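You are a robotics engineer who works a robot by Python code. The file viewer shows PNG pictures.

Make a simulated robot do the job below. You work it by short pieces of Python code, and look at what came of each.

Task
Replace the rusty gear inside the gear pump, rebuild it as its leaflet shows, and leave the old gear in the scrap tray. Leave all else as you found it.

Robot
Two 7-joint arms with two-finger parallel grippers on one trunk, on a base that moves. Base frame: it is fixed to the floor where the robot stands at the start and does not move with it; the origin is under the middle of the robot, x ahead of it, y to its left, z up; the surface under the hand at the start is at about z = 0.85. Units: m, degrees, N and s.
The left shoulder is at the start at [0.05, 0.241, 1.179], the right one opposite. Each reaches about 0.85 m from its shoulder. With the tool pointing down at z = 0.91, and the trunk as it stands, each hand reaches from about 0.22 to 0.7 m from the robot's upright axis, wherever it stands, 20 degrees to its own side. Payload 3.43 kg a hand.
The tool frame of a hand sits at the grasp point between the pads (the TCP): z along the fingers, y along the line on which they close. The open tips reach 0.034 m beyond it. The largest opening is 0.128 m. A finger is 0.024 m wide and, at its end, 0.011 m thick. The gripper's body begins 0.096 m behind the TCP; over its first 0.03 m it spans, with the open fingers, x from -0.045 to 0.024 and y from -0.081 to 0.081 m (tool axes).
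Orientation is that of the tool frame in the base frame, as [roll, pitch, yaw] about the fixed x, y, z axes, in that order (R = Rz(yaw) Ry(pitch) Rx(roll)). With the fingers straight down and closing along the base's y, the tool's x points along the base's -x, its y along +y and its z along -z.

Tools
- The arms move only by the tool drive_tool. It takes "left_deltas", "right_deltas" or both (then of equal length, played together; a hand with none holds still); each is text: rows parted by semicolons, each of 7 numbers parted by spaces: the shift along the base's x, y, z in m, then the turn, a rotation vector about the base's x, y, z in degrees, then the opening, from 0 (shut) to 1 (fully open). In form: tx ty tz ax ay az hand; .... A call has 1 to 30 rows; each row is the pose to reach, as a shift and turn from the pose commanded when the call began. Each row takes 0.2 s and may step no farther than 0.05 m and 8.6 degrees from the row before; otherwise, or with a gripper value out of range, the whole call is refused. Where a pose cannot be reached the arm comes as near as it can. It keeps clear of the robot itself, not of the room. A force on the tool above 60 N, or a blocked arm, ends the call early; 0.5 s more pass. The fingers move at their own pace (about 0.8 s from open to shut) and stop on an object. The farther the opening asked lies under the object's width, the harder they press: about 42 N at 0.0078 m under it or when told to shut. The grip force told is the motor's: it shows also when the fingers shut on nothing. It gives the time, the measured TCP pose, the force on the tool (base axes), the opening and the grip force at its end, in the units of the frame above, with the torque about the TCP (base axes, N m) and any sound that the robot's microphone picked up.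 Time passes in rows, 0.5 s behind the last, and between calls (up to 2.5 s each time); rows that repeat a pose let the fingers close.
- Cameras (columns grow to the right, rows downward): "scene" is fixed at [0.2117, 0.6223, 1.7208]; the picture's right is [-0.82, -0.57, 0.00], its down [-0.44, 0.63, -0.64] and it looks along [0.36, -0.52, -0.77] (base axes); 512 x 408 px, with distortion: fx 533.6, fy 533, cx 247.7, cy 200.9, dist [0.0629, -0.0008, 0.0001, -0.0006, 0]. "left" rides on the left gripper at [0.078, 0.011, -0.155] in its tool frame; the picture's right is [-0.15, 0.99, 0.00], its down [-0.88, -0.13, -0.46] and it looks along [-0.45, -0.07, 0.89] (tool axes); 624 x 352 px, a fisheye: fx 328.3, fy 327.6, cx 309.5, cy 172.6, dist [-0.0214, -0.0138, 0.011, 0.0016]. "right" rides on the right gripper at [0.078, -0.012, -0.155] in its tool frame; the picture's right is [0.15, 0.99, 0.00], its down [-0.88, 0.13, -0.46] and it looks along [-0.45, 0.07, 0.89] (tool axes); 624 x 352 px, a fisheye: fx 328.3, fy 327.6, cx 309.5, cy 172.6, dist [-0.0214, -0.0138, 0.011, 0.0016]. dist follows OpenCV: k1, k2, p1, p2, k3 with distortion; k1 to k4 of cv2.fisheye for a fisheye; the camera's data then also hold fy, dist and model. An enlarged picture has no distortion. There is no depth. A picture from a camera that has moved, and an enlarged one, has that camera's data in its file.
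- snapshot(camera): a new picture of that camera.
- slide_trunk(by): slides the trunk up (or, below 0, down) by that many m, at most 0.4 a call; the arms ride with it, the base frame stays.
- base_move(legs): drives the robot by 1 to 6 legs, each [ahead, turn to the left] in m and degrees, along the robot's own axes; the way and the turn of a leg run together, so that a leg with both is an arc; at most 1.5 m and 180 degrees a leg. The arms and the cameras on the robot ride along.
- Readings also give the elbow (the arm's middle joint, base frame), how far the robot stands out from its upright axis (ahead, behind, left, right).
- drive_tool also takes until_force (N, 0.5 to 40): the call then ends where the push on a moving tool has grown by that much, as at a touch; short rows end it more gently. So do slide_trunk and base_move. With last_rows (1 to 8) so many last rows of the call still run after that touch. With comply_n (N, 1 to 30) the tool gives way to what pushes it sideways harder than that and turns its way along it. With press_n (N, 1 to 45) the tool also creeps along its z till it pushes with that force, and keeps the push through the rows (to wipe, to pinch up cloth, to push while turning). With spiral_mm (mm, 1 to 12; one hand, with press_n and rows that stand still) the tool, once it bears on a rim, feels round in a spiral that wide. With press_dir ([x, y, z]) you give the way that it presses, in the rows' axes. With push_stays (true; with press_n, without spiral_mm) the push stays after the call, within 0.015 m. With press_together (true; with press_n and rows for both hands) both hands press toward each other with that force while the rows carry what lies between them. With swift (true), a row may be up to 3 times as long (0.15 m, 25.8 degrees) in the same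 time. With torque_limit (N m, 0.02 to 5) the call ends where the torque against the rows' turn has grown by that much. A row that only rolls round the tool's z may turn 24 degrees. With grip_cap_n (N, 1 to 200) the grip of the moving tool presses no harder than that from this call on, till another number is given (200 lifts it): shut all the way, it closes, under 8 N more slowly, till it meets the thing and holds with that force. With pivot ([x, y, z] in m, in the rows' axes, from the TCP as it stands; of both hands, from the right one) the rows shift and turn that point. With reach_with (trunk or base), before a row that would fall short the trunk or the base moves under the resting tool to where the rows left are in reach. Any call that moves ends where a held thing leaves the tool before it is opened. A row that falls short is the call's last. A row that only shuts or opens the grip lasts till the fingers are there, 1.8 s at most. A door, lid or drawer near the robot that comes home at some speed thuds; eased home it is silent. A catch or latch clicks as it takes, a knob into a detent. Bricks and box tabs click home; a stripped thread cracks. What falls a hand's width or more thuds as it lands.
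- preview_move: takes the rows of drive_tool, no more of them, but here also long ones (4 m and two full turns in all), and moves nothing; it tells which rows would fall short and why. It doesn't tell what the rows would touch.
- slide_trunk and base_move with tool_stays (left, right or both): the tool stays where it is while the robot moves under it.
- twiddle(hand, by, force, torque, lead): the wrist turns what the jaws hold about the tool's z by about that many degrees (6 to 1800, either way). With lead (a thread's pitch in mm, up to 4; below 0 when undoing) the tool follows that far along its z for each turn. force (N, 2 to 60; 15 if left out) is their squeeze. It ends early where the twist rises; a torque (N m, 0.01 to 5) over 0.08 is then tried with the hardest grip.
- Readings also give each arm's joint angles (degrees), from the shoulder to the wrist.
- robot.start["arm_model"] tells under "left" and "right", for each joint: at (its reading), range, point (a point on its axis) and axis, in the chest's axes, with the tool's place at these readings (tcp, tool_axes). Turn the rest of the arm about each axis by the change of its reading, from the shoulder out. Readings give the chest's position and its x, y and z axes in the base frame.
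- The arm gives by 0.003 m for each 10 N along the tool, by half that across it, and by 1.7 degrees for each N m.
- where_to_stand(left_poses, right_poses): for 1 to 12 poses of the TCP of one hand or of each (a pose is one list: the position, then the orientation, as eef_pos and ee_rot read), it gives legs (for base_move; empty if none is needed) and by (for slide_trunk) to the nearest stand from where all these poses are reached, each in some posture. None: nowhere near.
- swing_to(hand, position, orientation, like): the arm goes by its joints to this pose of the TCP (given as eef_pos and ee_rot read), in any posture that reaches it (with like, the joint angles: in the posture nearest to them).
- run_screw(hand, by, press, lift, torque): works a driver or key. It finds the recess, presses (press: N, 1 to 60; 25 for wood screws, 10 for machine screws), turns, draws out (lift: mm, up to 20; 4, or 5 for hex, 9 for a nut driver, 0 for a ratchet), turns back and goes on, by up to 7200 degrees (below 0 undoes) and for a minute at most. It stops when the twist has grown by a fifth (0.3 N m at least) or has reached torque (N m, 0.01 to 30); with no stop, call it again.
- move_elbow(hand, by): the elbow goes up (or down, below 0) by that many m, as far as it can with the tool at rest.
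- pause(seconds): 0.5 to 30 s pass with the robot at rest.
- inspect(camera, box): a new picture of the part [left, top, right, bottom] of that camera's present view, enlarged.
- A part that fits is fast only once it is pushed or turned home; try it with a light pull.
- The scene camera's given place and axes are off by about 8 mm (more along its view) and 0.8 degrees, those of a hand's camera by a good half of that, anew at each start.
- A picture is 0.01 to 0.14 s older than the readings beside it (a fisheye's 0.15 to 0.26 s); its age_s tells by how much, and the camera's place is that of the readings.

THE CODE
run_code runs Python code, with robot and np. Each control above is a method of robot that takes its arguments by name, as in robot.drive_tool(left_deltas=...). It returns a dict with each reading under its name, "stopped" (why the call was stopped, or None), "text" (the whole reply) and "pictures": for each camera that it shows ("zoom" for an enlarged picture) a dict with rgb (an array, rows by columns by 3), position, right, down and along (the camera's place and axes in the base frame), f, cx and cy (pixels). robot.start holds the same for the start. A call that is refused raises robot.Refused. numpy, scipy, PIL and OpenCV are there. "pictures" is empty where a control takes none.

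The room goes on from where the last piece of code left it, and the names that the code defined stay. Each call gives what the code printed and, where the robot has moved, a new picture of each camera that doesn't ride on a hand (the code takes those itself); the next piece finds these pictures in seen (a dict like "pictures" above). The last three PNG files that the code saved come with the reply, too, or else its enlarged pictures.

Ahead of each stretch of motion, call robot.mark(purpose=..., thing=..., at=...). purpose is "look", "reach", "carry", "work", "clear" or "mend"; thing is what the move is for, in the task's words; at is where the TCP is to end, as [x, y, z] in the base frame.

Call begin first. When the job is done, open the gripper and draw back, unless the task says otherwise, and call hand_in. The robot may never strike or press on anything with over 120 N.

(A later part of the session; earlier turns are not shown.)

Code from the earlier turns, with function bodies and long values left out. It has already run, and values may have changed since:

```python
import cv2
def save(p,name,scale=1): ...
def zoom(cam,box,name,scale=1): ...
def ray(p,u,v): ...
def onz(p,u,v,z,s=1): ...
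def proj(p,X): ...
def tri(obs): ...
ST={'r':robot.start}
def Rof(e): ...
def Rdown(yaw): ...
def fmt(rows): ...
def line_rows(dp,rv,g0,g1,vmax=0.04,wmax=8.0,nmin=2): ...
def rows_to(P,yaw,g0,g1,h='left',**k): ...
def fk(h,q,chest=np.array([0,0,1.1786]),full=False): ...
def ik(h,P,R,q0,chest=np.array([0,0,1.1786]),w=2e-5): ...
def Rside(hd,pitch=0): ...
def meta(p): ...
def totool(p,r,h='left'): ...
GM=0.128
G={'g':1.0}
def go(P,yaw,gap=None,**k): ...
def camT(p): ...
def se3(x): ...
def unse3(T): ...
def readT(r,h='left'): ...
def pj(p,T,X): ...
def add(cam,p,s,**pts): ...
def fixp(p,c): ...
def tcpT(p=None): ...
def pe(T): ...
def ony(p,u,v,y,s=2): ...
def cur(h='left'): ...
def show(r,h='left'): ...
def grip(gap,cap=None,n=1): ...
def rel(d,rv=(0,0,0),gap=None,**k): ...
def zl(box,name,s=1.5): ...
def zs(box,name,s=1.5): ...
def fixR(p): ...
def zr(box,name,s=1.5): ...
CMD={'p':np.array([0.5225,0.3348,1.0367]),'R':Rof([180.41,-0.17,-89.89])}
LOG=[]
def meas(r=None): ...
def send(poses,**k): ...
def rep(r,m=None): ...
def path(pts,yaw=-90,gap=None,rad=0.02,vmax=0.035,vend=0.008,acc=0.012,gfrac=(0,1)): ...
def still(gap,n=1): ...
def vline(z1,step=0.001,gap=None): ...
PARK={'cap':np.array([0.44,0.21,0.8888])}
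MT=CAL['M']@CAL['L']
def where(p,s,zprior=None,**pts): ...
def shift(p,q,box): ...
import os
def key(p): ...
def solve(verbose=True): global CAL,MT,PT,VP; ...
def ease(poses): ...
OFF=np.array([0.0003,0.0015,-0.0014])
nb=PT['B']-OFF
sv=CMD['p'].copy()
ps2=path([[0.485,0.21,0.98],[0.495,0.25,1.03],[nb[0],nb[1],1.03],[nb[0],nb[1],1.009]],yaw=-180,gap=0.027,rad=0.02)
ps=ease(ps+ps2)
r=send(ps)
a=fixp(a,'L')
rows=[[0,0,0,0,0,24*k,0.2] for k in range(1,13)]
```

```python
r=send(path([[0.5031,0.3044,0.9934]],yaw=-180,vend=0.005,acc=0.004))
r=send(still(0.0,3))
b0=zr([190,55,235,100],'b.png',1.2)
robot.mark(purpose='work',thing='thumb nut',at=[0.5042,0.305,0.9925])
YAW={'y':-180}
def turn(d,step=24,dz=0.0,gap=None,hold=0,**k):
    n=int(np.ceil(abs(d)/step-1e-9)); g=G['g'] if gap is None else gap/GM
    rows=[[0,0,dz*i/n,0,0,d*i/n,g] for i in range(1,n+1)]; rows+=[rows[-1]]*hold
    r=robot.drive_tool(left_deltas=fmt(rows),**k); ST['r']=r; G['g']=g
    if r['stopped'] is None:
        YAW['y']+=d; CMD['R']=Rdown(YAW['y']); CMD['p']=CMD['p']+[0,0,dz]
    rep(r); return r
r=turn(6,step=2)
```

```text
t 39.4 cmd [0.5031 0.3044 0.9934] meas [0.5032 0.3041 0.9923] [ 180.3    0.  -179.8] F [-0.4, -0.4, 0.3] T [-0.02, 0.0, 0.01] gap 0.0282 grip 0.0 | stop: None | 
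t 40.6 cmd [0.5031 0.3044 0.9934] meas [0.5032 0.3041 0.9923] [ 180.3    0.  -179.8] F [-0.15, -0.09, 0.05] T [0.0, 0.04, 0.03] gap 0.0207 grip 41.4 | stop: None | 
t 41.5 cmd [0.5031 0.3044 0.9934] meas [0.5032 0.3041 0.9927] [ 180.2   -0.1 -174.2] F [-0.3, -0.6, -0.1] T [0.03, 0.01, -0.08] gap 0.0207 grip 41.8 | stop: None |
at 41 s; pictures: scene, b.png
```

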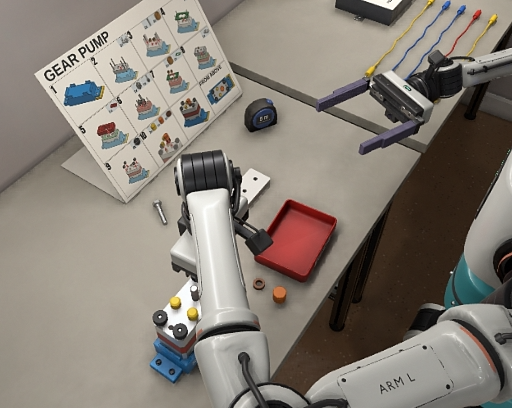

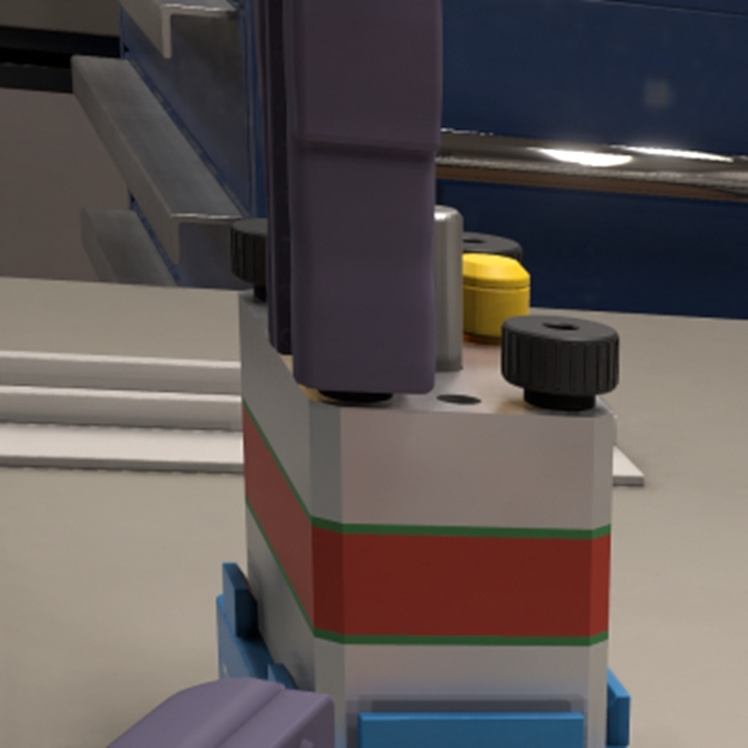

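```python
r=turn(24,step=12)
r=turn(240,hold=1); print(r['left_joint angles'])
b1=zr([190,55,235,100],'b.png',1.5)
a=zl([265,115,365,215],'a.png',1.2)
```

```text
t 42.3 cmd [0.5031 0.3044 0.9934] meas [0.5034 0.3042 0.9928] [ 180.2   -0.1 -149.7] F [-0.8, 0.2, 1.3] T [-0.04, -0.05, -0.02] gap 0.0207 grip 41.5 | stop: None | 
t 44.6 cmd [0.5031 0.3044 0.9934] meas [0.5039 0.3054 0.993 ] [180.1  -0.2  90.2] F [0.8, 4.0, 0.3] T [-0.04, -0.01, -0.03] gap 0.0207 grip 41.8 | stop: None | 
[104.1, 61.6, -97.8, 107.5, -82.3, 92.7, 135.8]
at 45 s; pictures: scene, b.png, a.png
```

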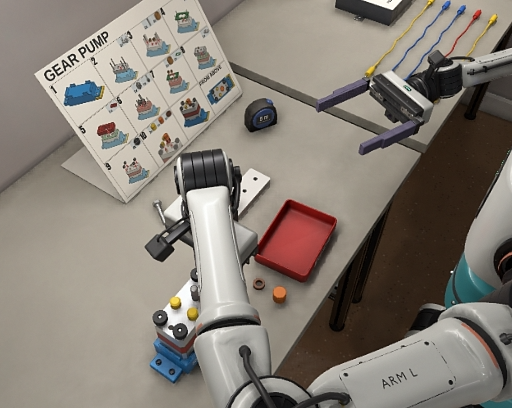

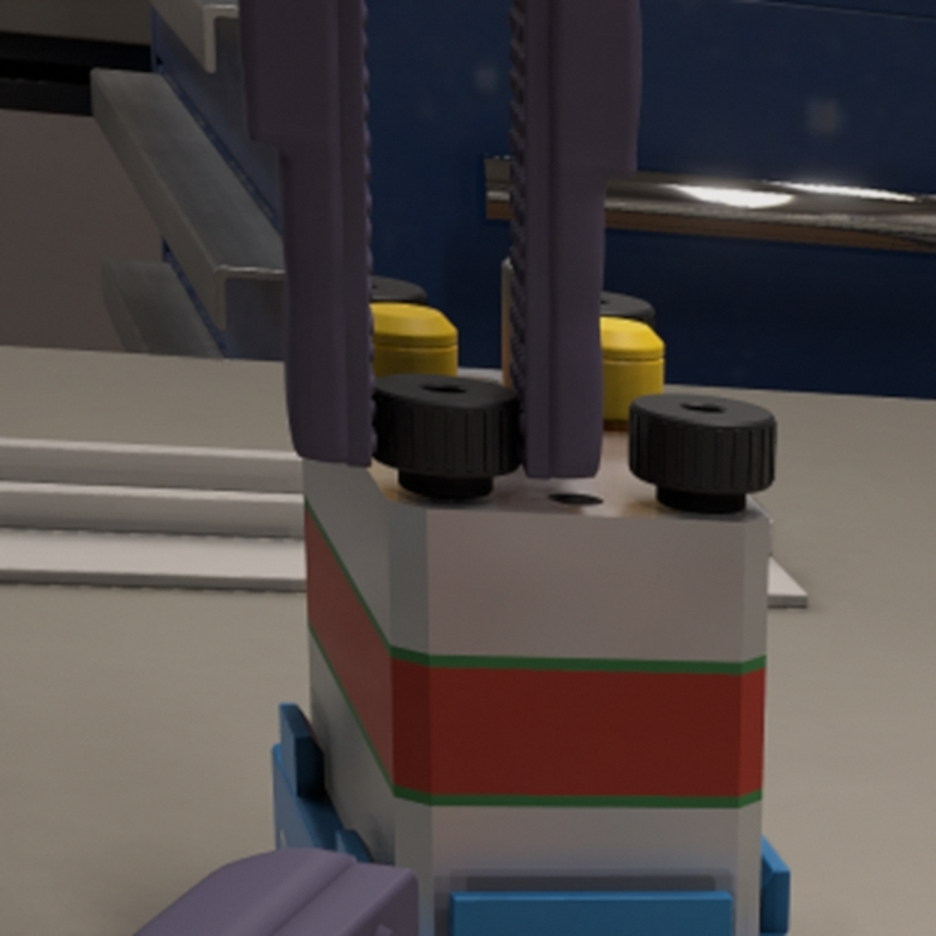

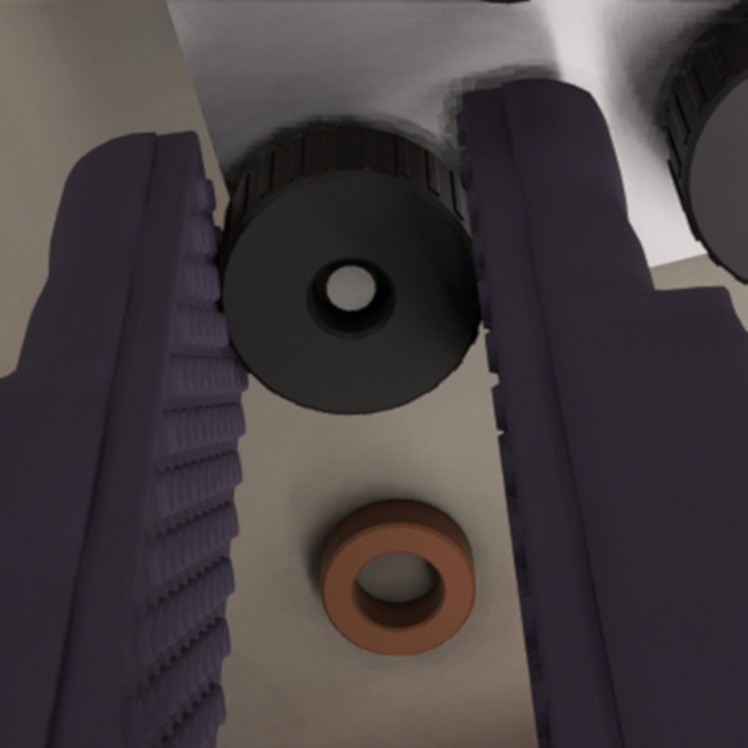

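```python
print(ony(b1,443,387,.305,1.5),ony(b1,703,407,.305,1.5))
def intool(p,u,v,s,zt):
    q=dict(p); q['position']=MT[:3,3];q['right']=MT[:3,0];q['down']=MT[:3,1];q['along']=MT[:3,2]
    return onz(q,u,v,zt,s)
tipz=ony(b1,560,477,.293,1.5)[2]; print('tip',tipz)
print('stud in tool',intool(a,351,288,1.2,0.034-(0.9678-tipz)))
zoom('right',[475,50,530,100],'a.png',1.6)
zoom('scene',[108,52,140,84],'c.png',2);
```

```text
[0.504  0.305  0.9697] [0.5434 0.305  0.9689]
tip 0.9596441035529626
stud in tool [-0.0008 -0.0001  0.0258]
at 45 s; pictures: a.png, c.png
```

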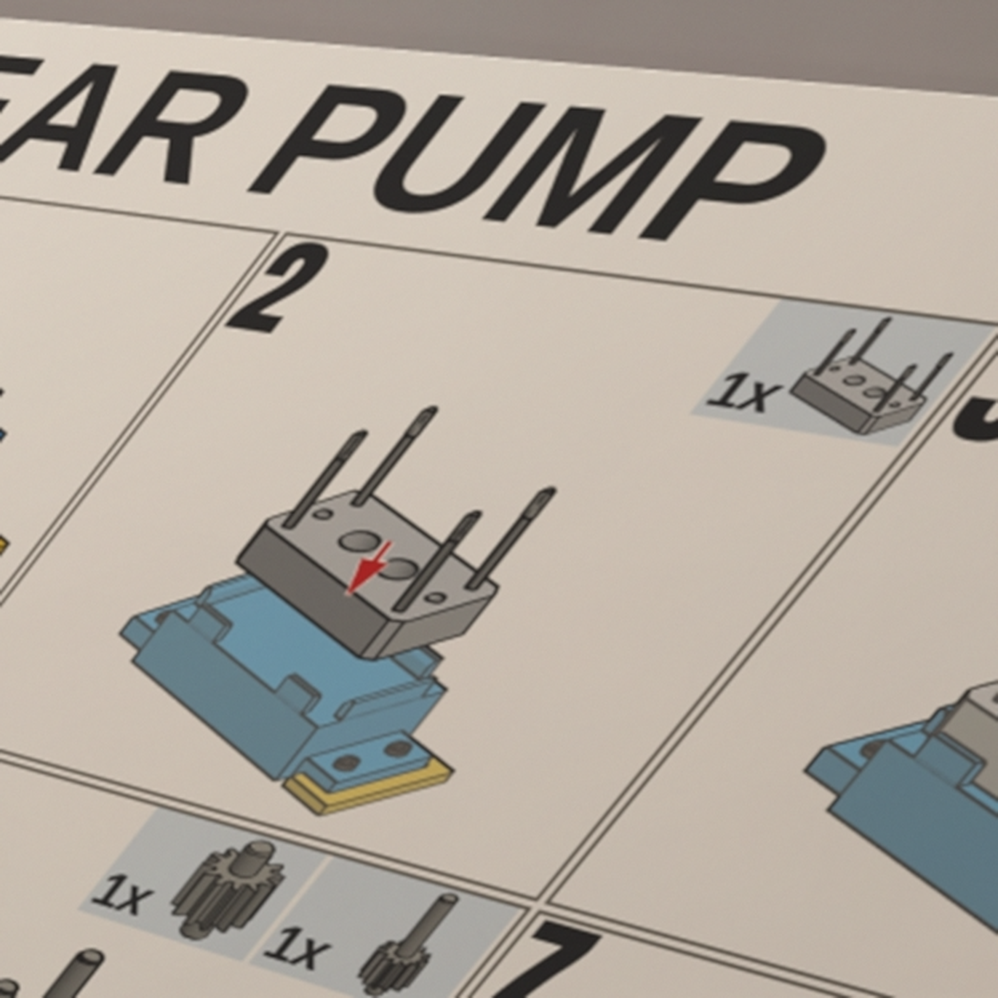

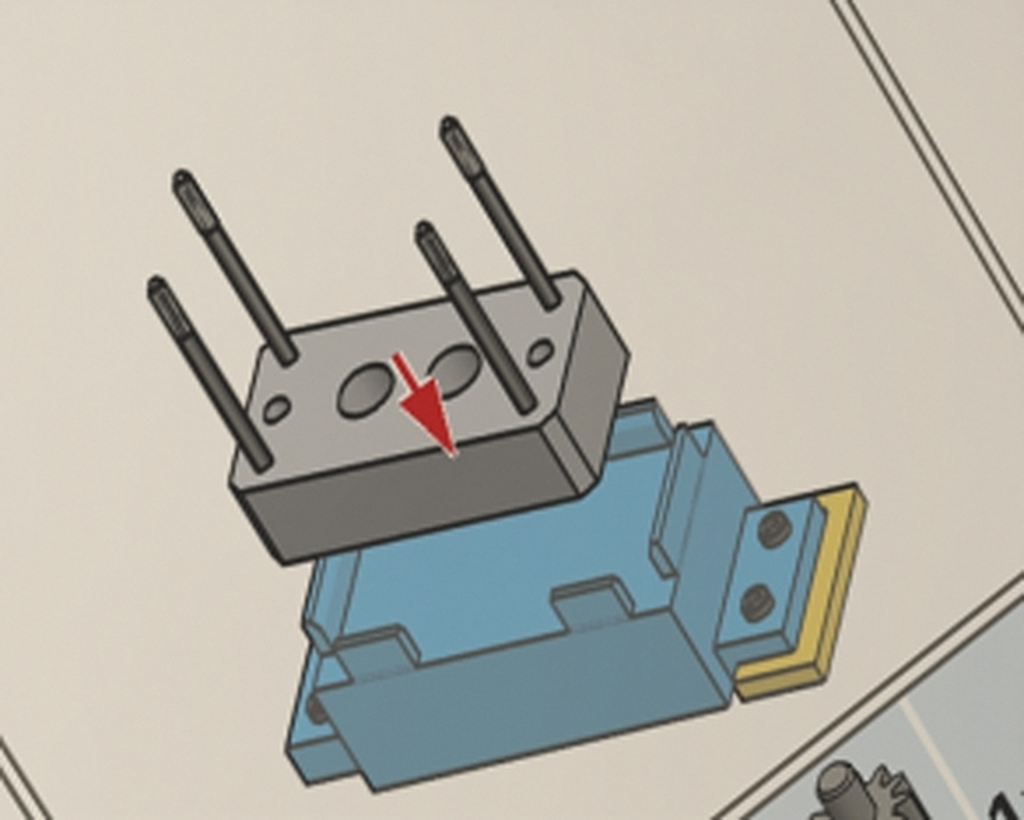

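```python
def stroke(d,back=None,dz=0.0,dzb=0.0,gopen=0.0265,gshut=0.0185,hold=2,quiet=False,**k):
    """open, turn back by 'back', shut, turn by d while following dz"""
    back=-d if back is None else back
    rows=[]
    if back:
        rows.append([0,0,0,0,0,0,gopen/GM]); n=int(np.ceil(abs(back)/23.9))
        rows+=[[0,0,dzb*i/n,0,0,back*i/n,gopen/GM] for i in range(1,n+1)]
    else: dzb=0
    rows.append([0,0,dzb,0,0,back,gshut/GM]); n=int(np.ceil(abs(d)/23.9))
    rows+=[[0,0,dzb+dz*i/n,0,0,back+d*i/n,gshut/GM] for i in range(1,n+1)]; rows+=[rows[-1]]*hold
    r=robot.drive_tool(left_deltas=fmt(rows),**k); ST['r']=r; G['g']=gshut/GM
    if r['stopped'] is None:
        YAW['y']+=d+back; CMD['R']=Rdown(YAW['y']); CMD['p']=CMD['p']+[0,0,dz+dzb]
    if quiet and r['stopped'] is None and 'heard' not in r['text']: print('t',r['clock'],'z',round(CMD['p'][2],4),'F',r.get('left_mean force'),'Tz',r['left_wrist_torque'][2],'grip',r['left_grip_force'])
    else: rep(r)
    return r
def nutz(ref,box,zref):
    p=zoom('right',[190,55,235,100],'x.png',1); os.remove('x.png'); s=shift(ref,p,box); return zref-s[1]*0.000238,s
try:
    r=stroke(270,dz=0.00155,dzb=0.0004)
    print(nutz(b1,(265,245,330,285),0.9697))
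    b=zr([190,55,235,100],'b.png',1.2)
except robot.Refused as e: print('refused',e)
```

```text
t 51.4 cmd [0.5031 0.3044 0.9953] meas [0.5028 0.3047 0.9938] [179.9  -0.2  90.5] F [1.77, 1.91, 0.5] T [-0.01, -0.02, 0.0] gap 0.0215 grip 12.3 | stop: None | 
(np.float64(0.96996418), array([ 2.48, -1.11,  0.88]))
at 51 s; pictures: scene, b.png
```

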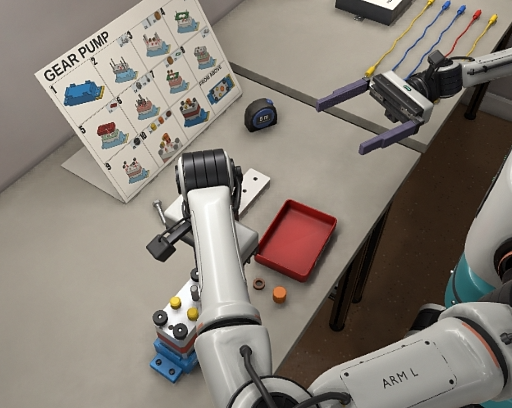

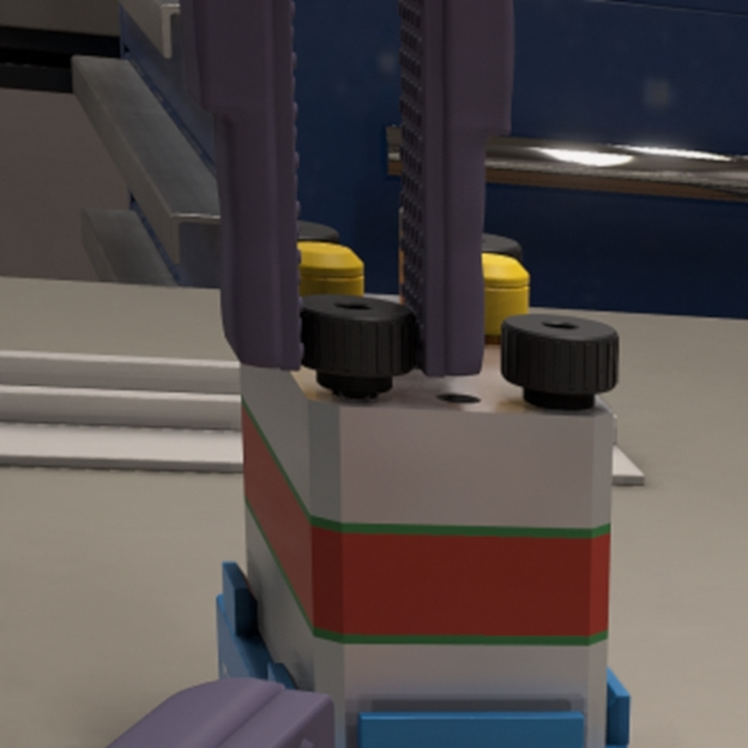

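```python
def gray(p): return cv2.cvtColor(p['rgb'].astype(np.uint8),cv2.COLOR_RGB2GRAY).astype(np.float32)
RB=[190,55,235,100]
def rpic():
    return fixR(robot.inspect(camera='right',box=RB)['pictures']['zoom'])
TPL=gray(b1)[251:269,273:319]; TPC=np.array([443/1.5-.17-273,387/1.5-.17-251])
def nuttop(n,zlo=0.967,zhi=0.990,p=None):
    p=p or rpic(); g=gray(p)
    u0,v0=proj(p,[PT[n][0],PT[n][1],zhi]); u1,v1=proj(p,[PT[n][0],PT[n][1],zlo])
    x0=int(min(u0,u1)-TPC[0]-5);y0=int(v0-TPC[1]);x1=int(max(u0,u1)-TPC[0]+5+TPL.shape[1]);y1=int(v1-TPC[1]+TPL.shape[0])
    m=cv2.matchTemplate(g[y0:y1,x0:x1],TPL,cv2.TM_SQDIFF); j,i=np.unravel_index(m.argmin(),m.shape); dy=0
    if 0<j<m.shape[0]-1: dy=.5*(m[j-1,i]-m[j+1,i])/(m[j-1,i]-2*m[j,i]+m[j+1,i])
    X=ony(p,x0+i+TPC[0],y0+j+dy+TPC[1],PT[n][1],1); return np.round(X[2],4),round(float(np.sqrt(m.min()/TPL.size)),1)
print(nuttop('B',p=b1),nuttop('B'),nuttop('A'))
for i in range(3):
    r=stroke(270,dz=0.0008,dzb=0.0,hold=1,quiet=True); print(nuttop('B'))
b=zr(RB,'b.png',1.2)
```

```text
(np.float64(0.9697), 0.0) (np.float64(0.9704), 10.6) (np.float64(0.9902), 24.6)
t 58.1 z 0.9962 F None Tz -0.01 grip 12.4
(np.float64(0.9709), 10.1)
t 65.0 z 0.997 F None Tz -0.03 grip 12.7
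(np.float64(0.9715), 10.3)
t 71.6 z 0.9978 F None Tz 0.01 grip 12.8
(np.float64(0.9727), 9.5)
at 72 s; pictures: scene, b.png
```

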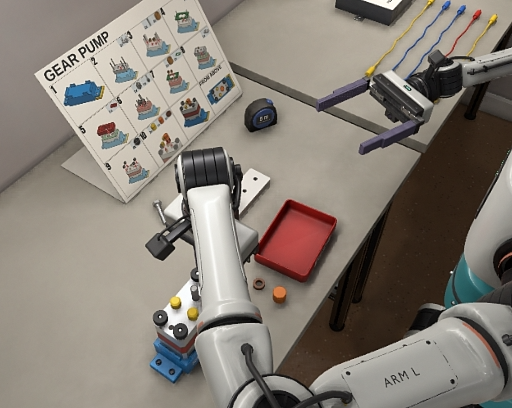

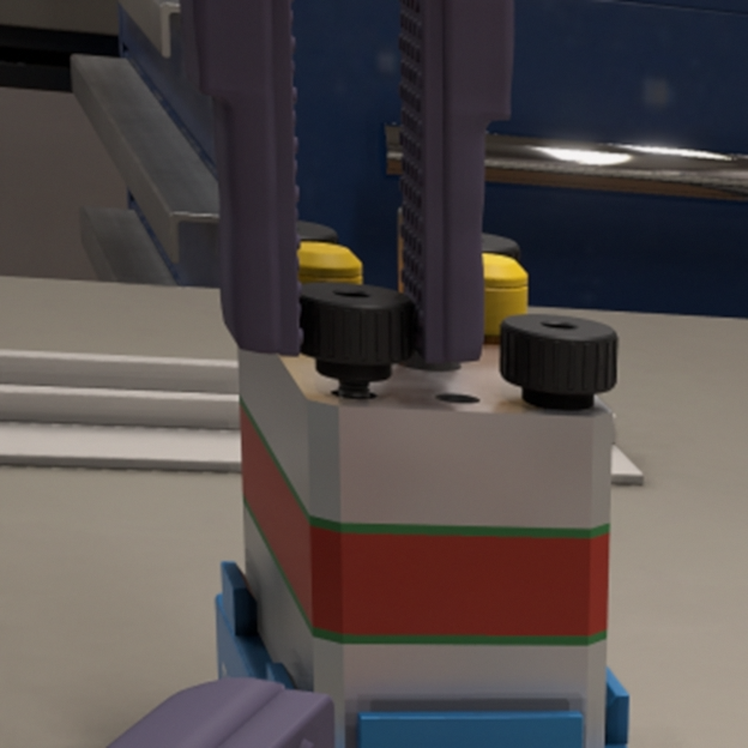

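```python
zprev=0.9726; first=True
for i in range(3):
    r=stroke(270,dz=0.00195,dzb=(-0.0003 if first else -0.0012),hold=2,quiet=True); first=False
    z=nuttop('B'); print(z, 'expected',round(zprev+0.00075,4))
    if abs(z[0]-zprev-0.00075)>0.0007: break
    zprev+=0.00075
b=zr(RB,'b.png',1.5)
```

```text
t 78.6 z 0.9994 F [-0.43, 0.05, -0.61] Tz 0.01 grip 12.4
(np.float64(0.9745), 9.6) expected 0.9734
at 79 s; pictures: scene, b.png
```

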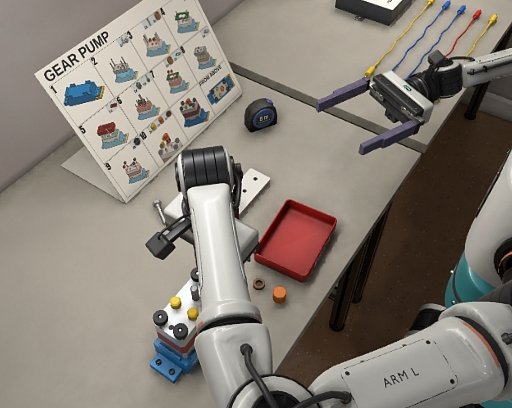

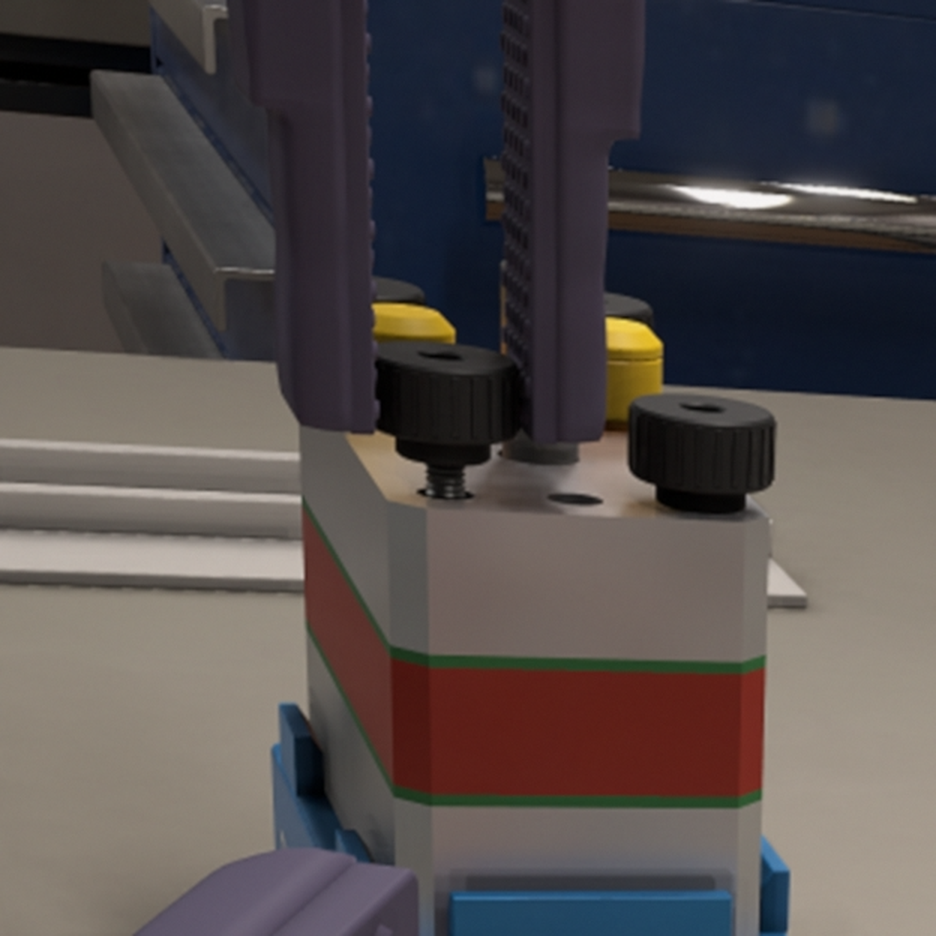

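```python
robot.mark(purpose='carry',thing='thumb nut',at=[0.53,0.21,0.888])
r=send(ease(path([CMD['p']+[0,0,0.014]],yaw=90,vend=0.0015,acc=0.0015,vmax=0.004)),until_force=4)
b=zr(RB,'b.png',1.5); a=zl([265,115,365,215],'a.png',1.2)
```

```text
t 80.2 cmd [0.5031 0.3044 1.0134] meas [0.5032 0.3049 1.0126] [180.   -0.2  89.9] F [-0.6, -1.1, 0.4] T [0.01, 0.02, 0.0] gap 0.0215 grip 12.5 | stop: None |
at 80 s; pictures: scene, b.png, a.png
```

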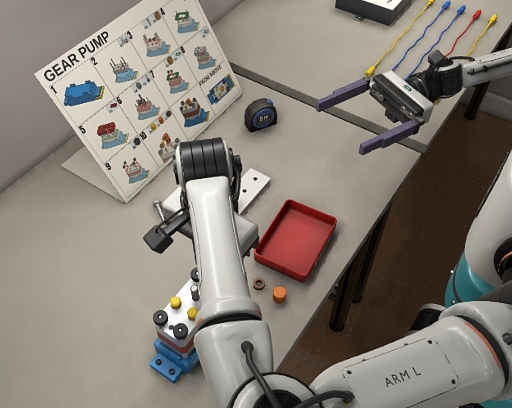

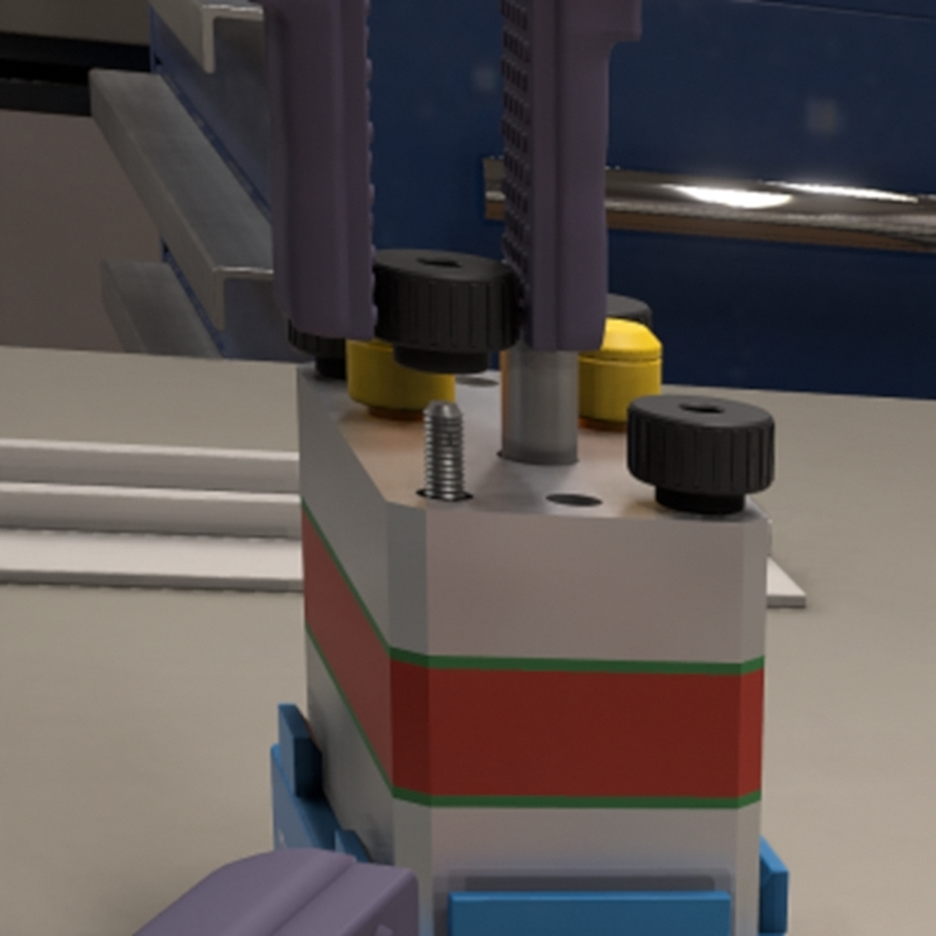

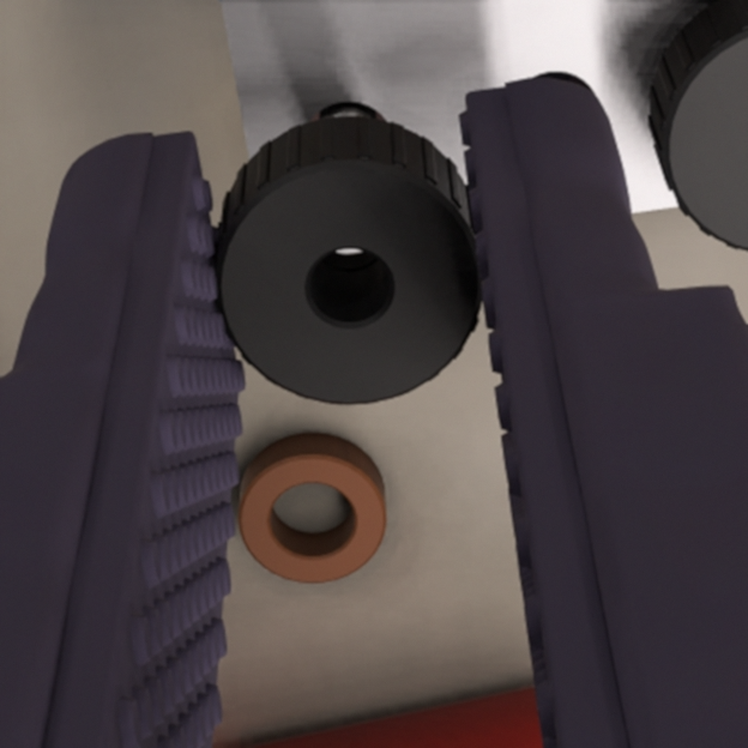

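```python
def path(pts,yaw=None,gap=None,rad=0.02,vmax=0.035,vend=0.008,acc=0.012,gfrac=(0,1),yfrac=(0,1),wmax=20):
    P=[CMD['p']]+[np.array(p,float) for p in pts]
    dense=[P[0]]
    for i in range(1,len(P)-1):
        a,b,c=P[i-1],P[i],P[i+1]; r_=min(rad,np.linalg.norm(b-a)/2,np.linalg.norm(c-b)/2)
        s=b+(a-b)/np.linalg.norm(a-b)*r_; e=b+(c-b)/np.linalg.norm(c-b)*r_
        for t in np.linspace(0,1,9): dense.append((1-t)**2*s+2*t*(1-t)*b+t*t*e)
    dense.append(P[-1]); dense=np.array(dense)
    S=np.r_[0,np.cumsum(np.linalg.norm(np.diff(dense,axis=0),axis=1))]; L=S[-1]
    y0=YAW['y']; y1=y0 if yaw is None else yaw
    n=1
    while True:
        i=np.arange(n); v=np.minimum(np.minimum(vend+acc*i,vend+acc*(n-1-i)),vmax)
        f=np.cumsum(v)/v.sum(); ys=y0+(y1-y0)*np.clip((f-yfrac[0])/(yfrac[1]-yfrac[0]),0,1)
        if v.sum()>=L and np.abs(np.diff(np.r_[y0,ys])).max()<=wmax: break
        n+=1
    g0=G['g']*GM; g1=g0 if gap is None else gap
    out=[]
    for k,y in zip(f,ys):
        p=np.array([np.interp(k*L,S,dense[:,j]) for j in range(3)])
        out.append((p,y,g0+(g1-g0)*np.clip((k-gfrac[0])/(gfrac[1]-gfrac[0]),0,1)))
    return out
def send(poses,**k):
    """poses: list of (P, yaw, gap) in commanded coordinates"""
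    rows=[list(np.array(P)-CMD['p'])+[0,0,y-YAW['y']]+[min(1,g/GM)] for P,y,g in poses]
    r=robot.drive_tool(left_deltas=fmt(rows),**k); ST['r']=r
    G['g']=min(1,poses[-1][2]/GM); YAW['y']=poses[-1][1]; CMD['R']=Rdown(YAW['y'])
    m=meas(r)
    if r['stopped'] is None:
        CMD['p']=np.array(poses[-1][0],float); LOG.append((CMD['p'].copy(),m,r['left_wrist_force']))
    else: CMD['p']=None
    rep(r,m); return r
def still(gap,n=1): return [(CMD['p'].copy(),YAW['y'],gap)]*n
def vline(z1,step=0.001,gap=None):
    p=CMD['p'];n=max(1,int(np.ceil(abs(z1-p[2])/step-1e-6))); g=G['g']*GM if gap is None else gap
    return [(np.array([p[0],p[1],p[2]+(z1-p[2])*k/n]),YAW['y'],g) for k in range(1,n+1)]
tip=ony(b,565,351,.293,1.5)[2]; top=ony(b,440,262,.305,1.5)[2]; bot=ony(b,440,372,.298,1.5)[2]
print(YAW,tip,top,bot,'stud',ony(b,443,403,.305,1.5))
below=tip-(top-0.015); print('hub below tips',below)
def tablez(below): return 0.8857+(below-0.001)
z=tablez(below); print(z)
def setdown(x,y,z,via,yaw=-90,**k):
    ps=path(via+[[x,y,z+0.003]],yaw=yaw,rad=0.03,**k); g=ps[-1][2]
    return ps+[(np.array([x,y,zz]),yaw,g) for zz in (z+0.001,z,z)]
ps=setdown(0.535,0.21,z,[[0.5031,0.3044,1.034],[0.52,0.25,1.034],[0.535,0.21,0.98]],yfrac=(0.08,0.75)); print(len(ps))
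try: r=send(ps)
except robot.Refused as e: print(e)
```

```text
{'y': 90} 0.9782593257938716 0.9878331441775459 0.973197464662098 stud [0.504  0.305  0.9673]
hub below tips 0.005426181616325798
0.8901261816163258
20
row 3 steps farther than a row can; nothing moved
at 80 s; pictures: scene
```

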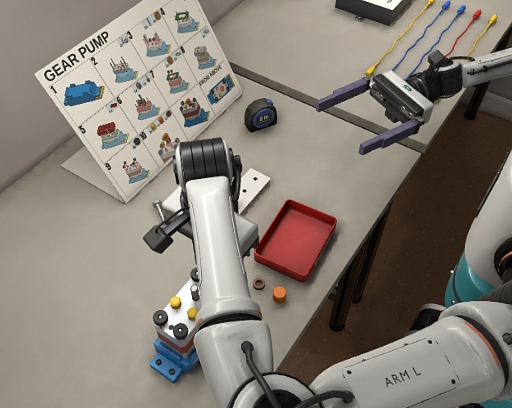

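```python
ps=setdown(0.535,0.212,z,[[0.5031,0.3044,1.034],[0.52,0.25,1.034],[0.535,0.212,0.98]],yaw=0,wmax=8.4); print(len(ps))
r=send(ps)
a=zl([215,90,415,220],'a.png',1.2)
```

```text
17
t 83.7 cmd [0.535  0.212  0.8901] meas [0.5345 0.2133 0.8896] [180.    0.    0.2] F [-0.1, -0.4, 0.4] T [0.01, 0.02, 0.02] gap 0.0215 grip 12.5 | stop: None |
at 84 s; pictures: scene, a.png
```

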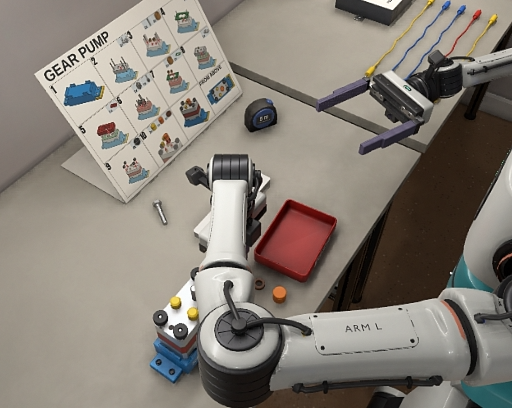

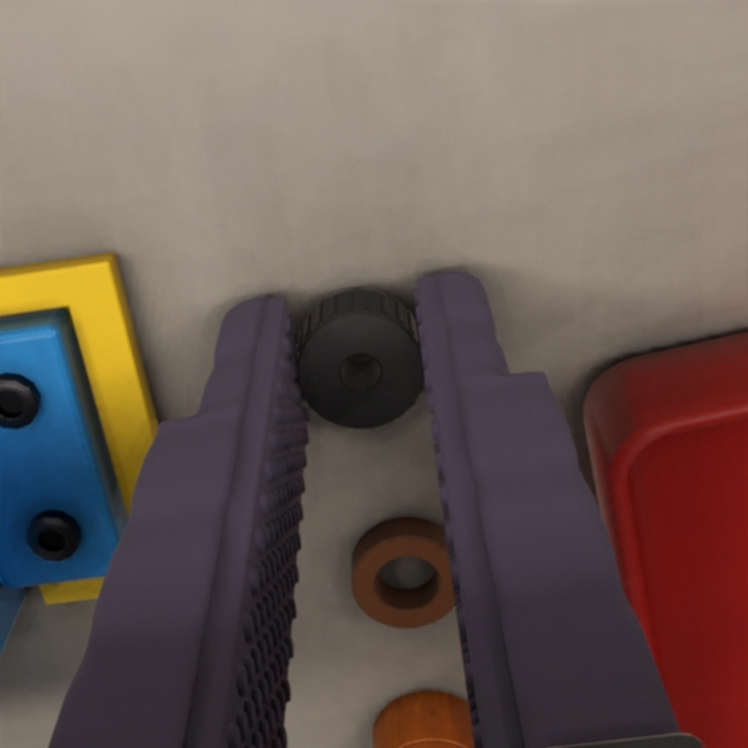

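```python
_path=path
def path(*a,**k): k.setdefault('wmax',8.4); return _path(*a,**k)
PARK['B']=np.array([0.535,0.212,0.8897])
robot.mark(purpose='clear',thing='thumb nut',at=[0.535,0.212,0.93])
r=send([(PARK['B'],0,0.0185),(PARK['B'],0,0.0265)])
OFF=np.array([0.0006,0.0009,-0.001])
robot.mark(purpose='reach',thing='thumb nut',at=[0.5432,0.305,0.9925])
na=PT['A']-OFF
ps=ease(path([[0.535,0.212,0.98],[0.539,0.25,1.03],[na[0],na[1],1.03],[na[0],na[1],1.009]],yaw=-90,rad=0.02,yfrac=(0.06,1))); print(len(ps))
r=send(ps)
a=zl([255,70,395,210],'a.png',1.5)
```

```text
t 84.6 cmd [0.535  0.212  0.8897] meas [0.5357 0.2117 0.8892] [179.9   0.    0.3] F [-0.4, 0.2, 0.4] T [-0.02, 0.03, 0.01] gap 0.0264 grip 0.1 | stop: None | 
15
t 87.9 cmd [0.5426 0.3041 1.009 ] meas [0.5423 0.3041 1.008 ] [180.    0.  -90.1] F [-0.3, 0.2, 0.7] T [-0.01, 0.0, -0.02] gap 0.0264 grip 0.1 | stop: None |
at 88 s; pictures: scene, a.png
```

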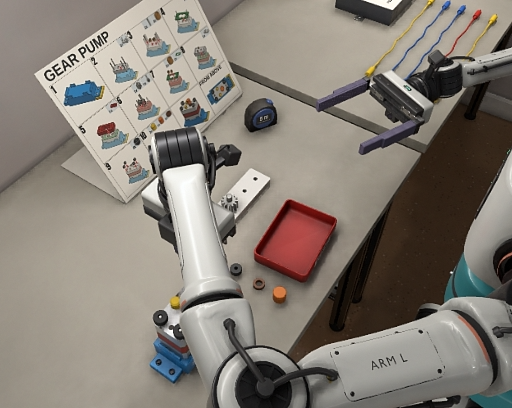

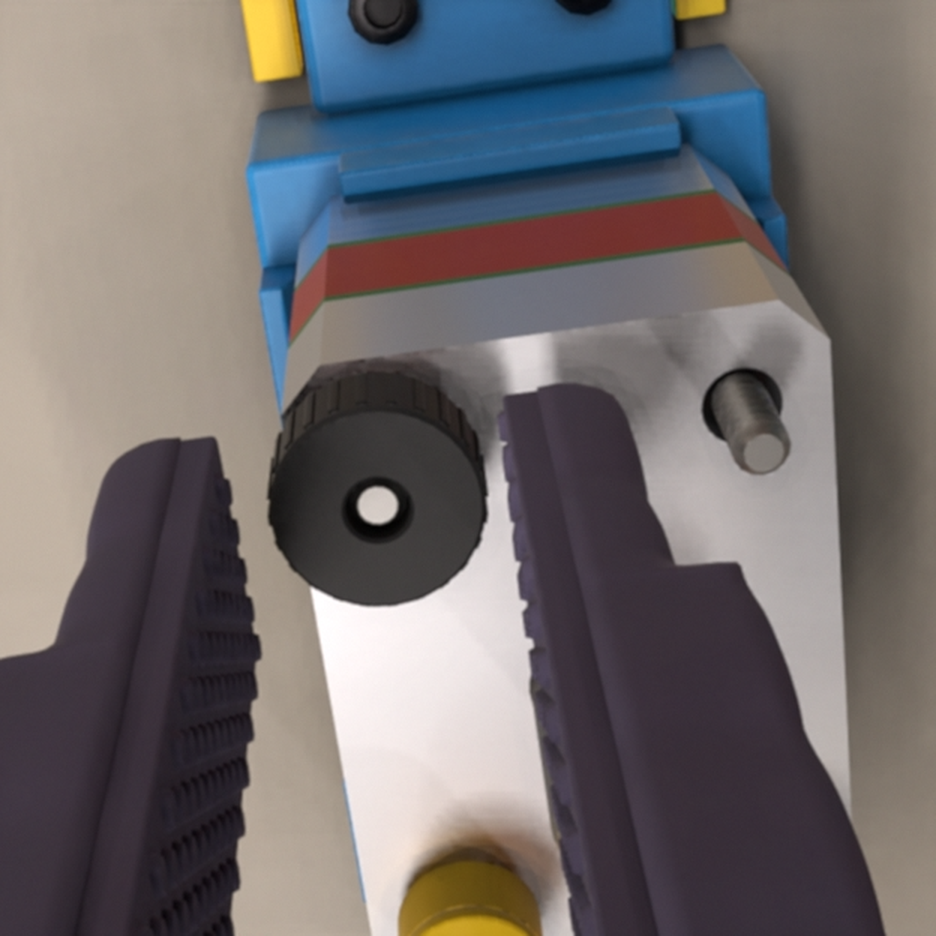

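```python
def relpos(p,u,v,s,z,oz=-0.001):
    t=intool(p,u,v,s,CMD['p'][2]+oz-z); return Rdown(YAW['y']).apply([t[0],t[1],0])
d=relpos(a,377,505,1.5,.9678); print('A rel',d,'B rel',relpos(a,763,452,1.5,.9678))
CN={'B':np.array([0.5031,0.3044])}
CN['A']=(CMD['p']+d)[:2]
assert np.linalg.norm(d)<0.002
r=send(path([[*CN['A'],0.9934]],vend=0.005,acc=0.004))
robot.mark(purpose='work',thing='thumb nut',at=[0.5432,0.305,0.9965])
r=send(still(0.0,1))
r=turn(3,step=3,hold=2); r=turn(177,dz=0.0005,hold=1)
print(nuttop('A',zhi=0.978))
for i in range(4):
    r=stroke(270,dz=0.00075,dzb=0.0,hold=0 if i<3 else 2,quiet=True); print(nuttop('A',zhi=0.978))
b=zr(RB,'b.png',1.2)
```

```text
A rel [-0.0001  0.0003  0.    ] B rel [-0.0393  0.0003  0.    ]
t 88.9 cmd [0.5425 0.3043 0.9934] meas [0.5421 0.3041 0.9922] [179.9   0.  -90. ] F [-0.5, -0.7, 0.2] T [-0.01, -0.01, 0.03] gap 0.0264 grip 0.1 | stop: None | 
t 89.6 cmd [0.5425 0.3043 0.9934] meas [0.5421 0.304  0.9921] [180.   0. -90.] F [-0.13, 0.19, 0.03] T [0.03, -0.01, 0.02] gap 0.0209 grip 41.4 | stop: None | 
t 90.3 cmd [0.5425 0.3043 0.9934] meas [0.5433 0.3038 0.9919] [180.1  -0.1 -87.3] F [0.2, 0.45, -0.15] T [-0.02, 0.0, -0.05] gap 0.0209 grip 42.4 | stop: None | 
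t 92.5 cmd [0.5425 0.3043 0.9939] meas [0.5422 0.3045 0.9924] [180.2   0.   89.9] F [-0.3, -0.4, -0.7] T [-0.01, 0.01, -0.03] gap 0.0209 grip 42.1 | stop: None | 
(np.float64(0.9692), 12.1)
t 99.8 z 0.9946 F None Tz 0.0 grip 12.1
(np.float64(0.9694), 14.2)
t 106.7 z 0.9954 F None Tz -0.02 grip 12.4
(np.float64(0.9708), 14.5)
t 113.5 z 0.9962 F None Tz 0.0 grip 12.1
(np.float64(0.9681), 19.4)
t 120.9 z 0.9969 F [0.1, -0.25, 0.22] Tz 0.05 grip 12.9
(np.float64(0.9724), 20.3)
at 121 s; pictures: scene, b.png
```

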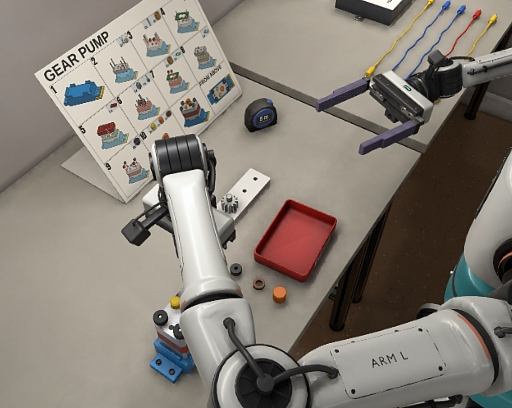

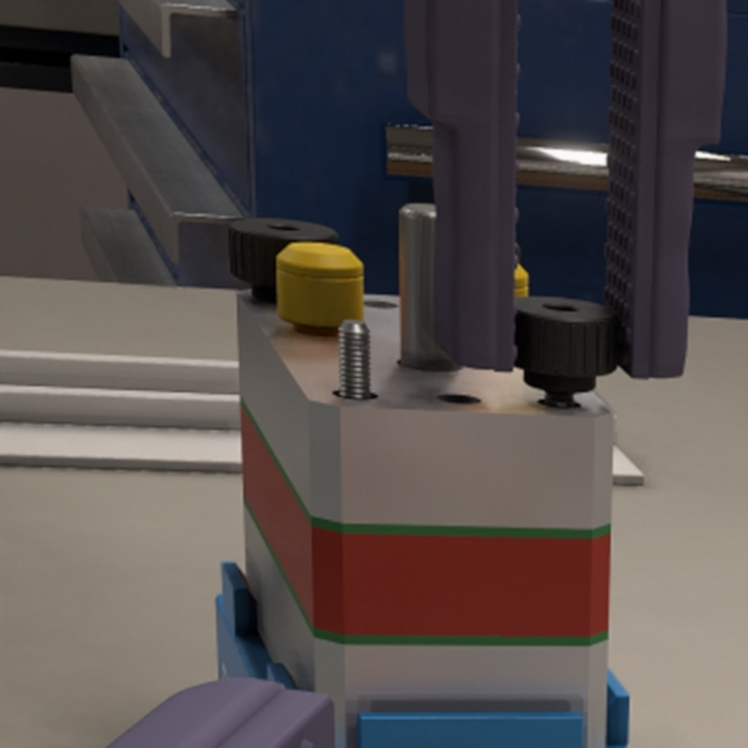

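```python
r=stroke(270,dz=0.0017,dzb=0.0,hold=2,quiet=True); z=nuttop('A',zlo=0.971,zhi=0.978); print(z)
robot.mark(purpose='carry',thing='thumb nut',at=[0.58,0.212,0.889])
p0=CMD['p'].copy()
r=send(ease(path([CMD['p']+[0,0,0.015]],vend=0.0015,acc=0.0015,vmax=0.004)),until_force=4)
b=zr(RB,'b.png',1.5)
```

```text
t 128.6 z 0.9986 F [-0.24, -0.15, 0.01] Tz 0.05 grip 12.9
(np.float64(0.9741), 20.0)
t 130.2 cmd [0.5425 0.3043 1.0136] meas [0.5424 0.3047 1.0113] [179.8   0.1  89.7] F [-0.9, -0.2, 0.0] T [0.01, -0.04, -0.02] gap 0.0213 grip 12.5 | stop: None |
at 130 s; pictures: scene, b.png
```

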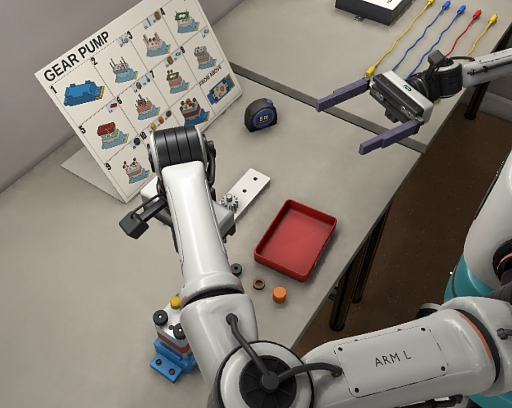

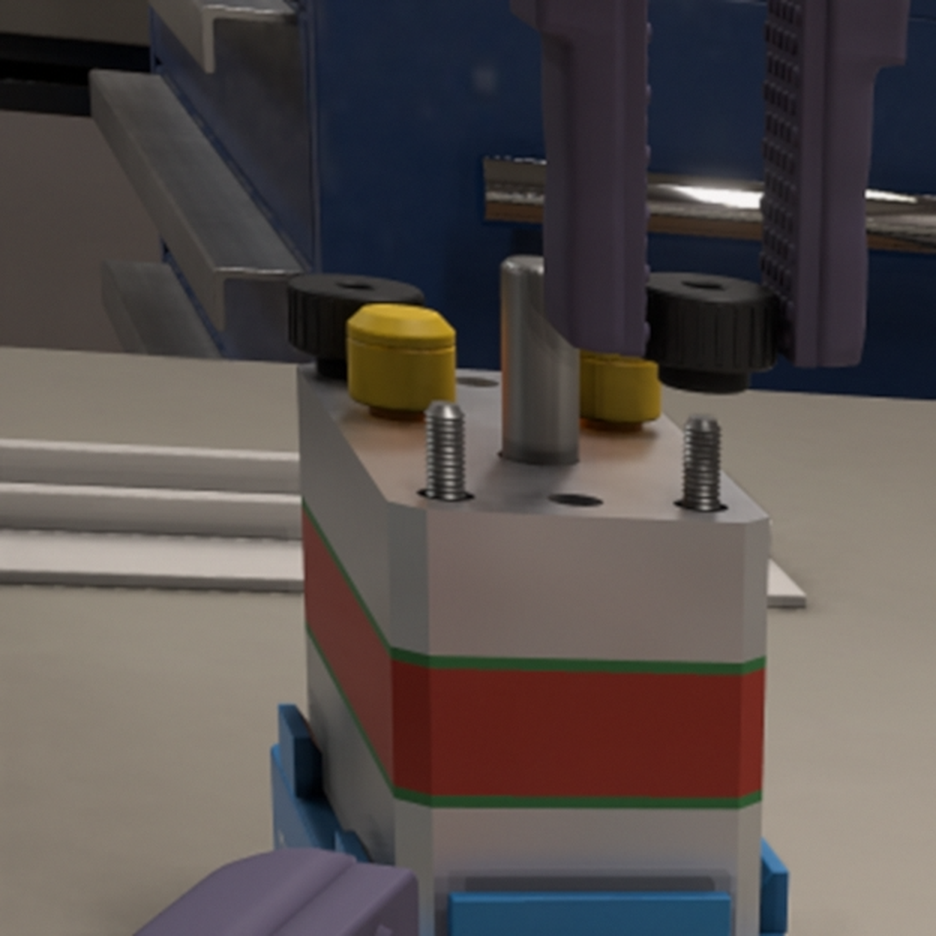

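```python
tip=ony(b,825,366,.293,1.5)[2]; top=ony(b,706,285,.305,1.5)[2]; below=tip-(top-0.015); z=tablez(below)-0.0003; print(tip,top,below,z)
r=send(setdown(0.58,0.215,z,[[*CN['A'],1.034],[0.565,0.255,1.034],[0.58,0.215,0.98]],yaw=0))
PARK['A']=CMD['p'].copy()
robot.mark(purpose='clear',thing='thumb nut',at=[0.58,0.215,0.93])
r=send(still(0.0265))
robot.mark(purpose='reach',thing='thumb nut',at=[0.5433,0.3969,0.9925])
nc=PT['C']-[0.0007,0.0007,0]
ps=ease(path([[0.58,0.215,0.98],[0.572,0.26,1.035],[nc[0]+0.005,nc[1]-0.02,1.035],[nc[0],nc[1],1.011]],yaw=-140.5,rad=0.025,yfrac=(0.06,1))); print(len(ps))
r=send(ps)
a=zl([245,70,395,220],'a.png',1.5)
```

```text
0.9784120818690658 0.9872375226774105 0.006174559191655327 0.8905745591916554
t 133.7 cmd [0.58   0.215  0.8906] meas [0.5809 0.2159 0.8897] [180.2  -0.2   0.1] F [0.5, 0.0, -0.3] T [0.01, 0.0, -0.02] gap 0.0213 grip 12.5 | stop: None | 
t 134.5 cmd [0.58   0.215  0.8906] meas [0.5814 0.2156 0.89  ] [179.9   0.3   0.1] F [-0.14, 0.27, -0.05] T [0.01, 0.0, 0.01] gap 0.0263 grip 0.0 | stop: None | 
22
t 139.2 cmd [0.5426 0.3962 1.011 ] meas [0.5425 0.3961 1.0096] [ 180.3   -0.1 -140.5] F [0.0, -0.1, -0.5] T [0.01, -0.03, -0.01] gap 0.0263 grip 0.0 | stop: None |
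at 139 s; pictures: scene, a.png
```

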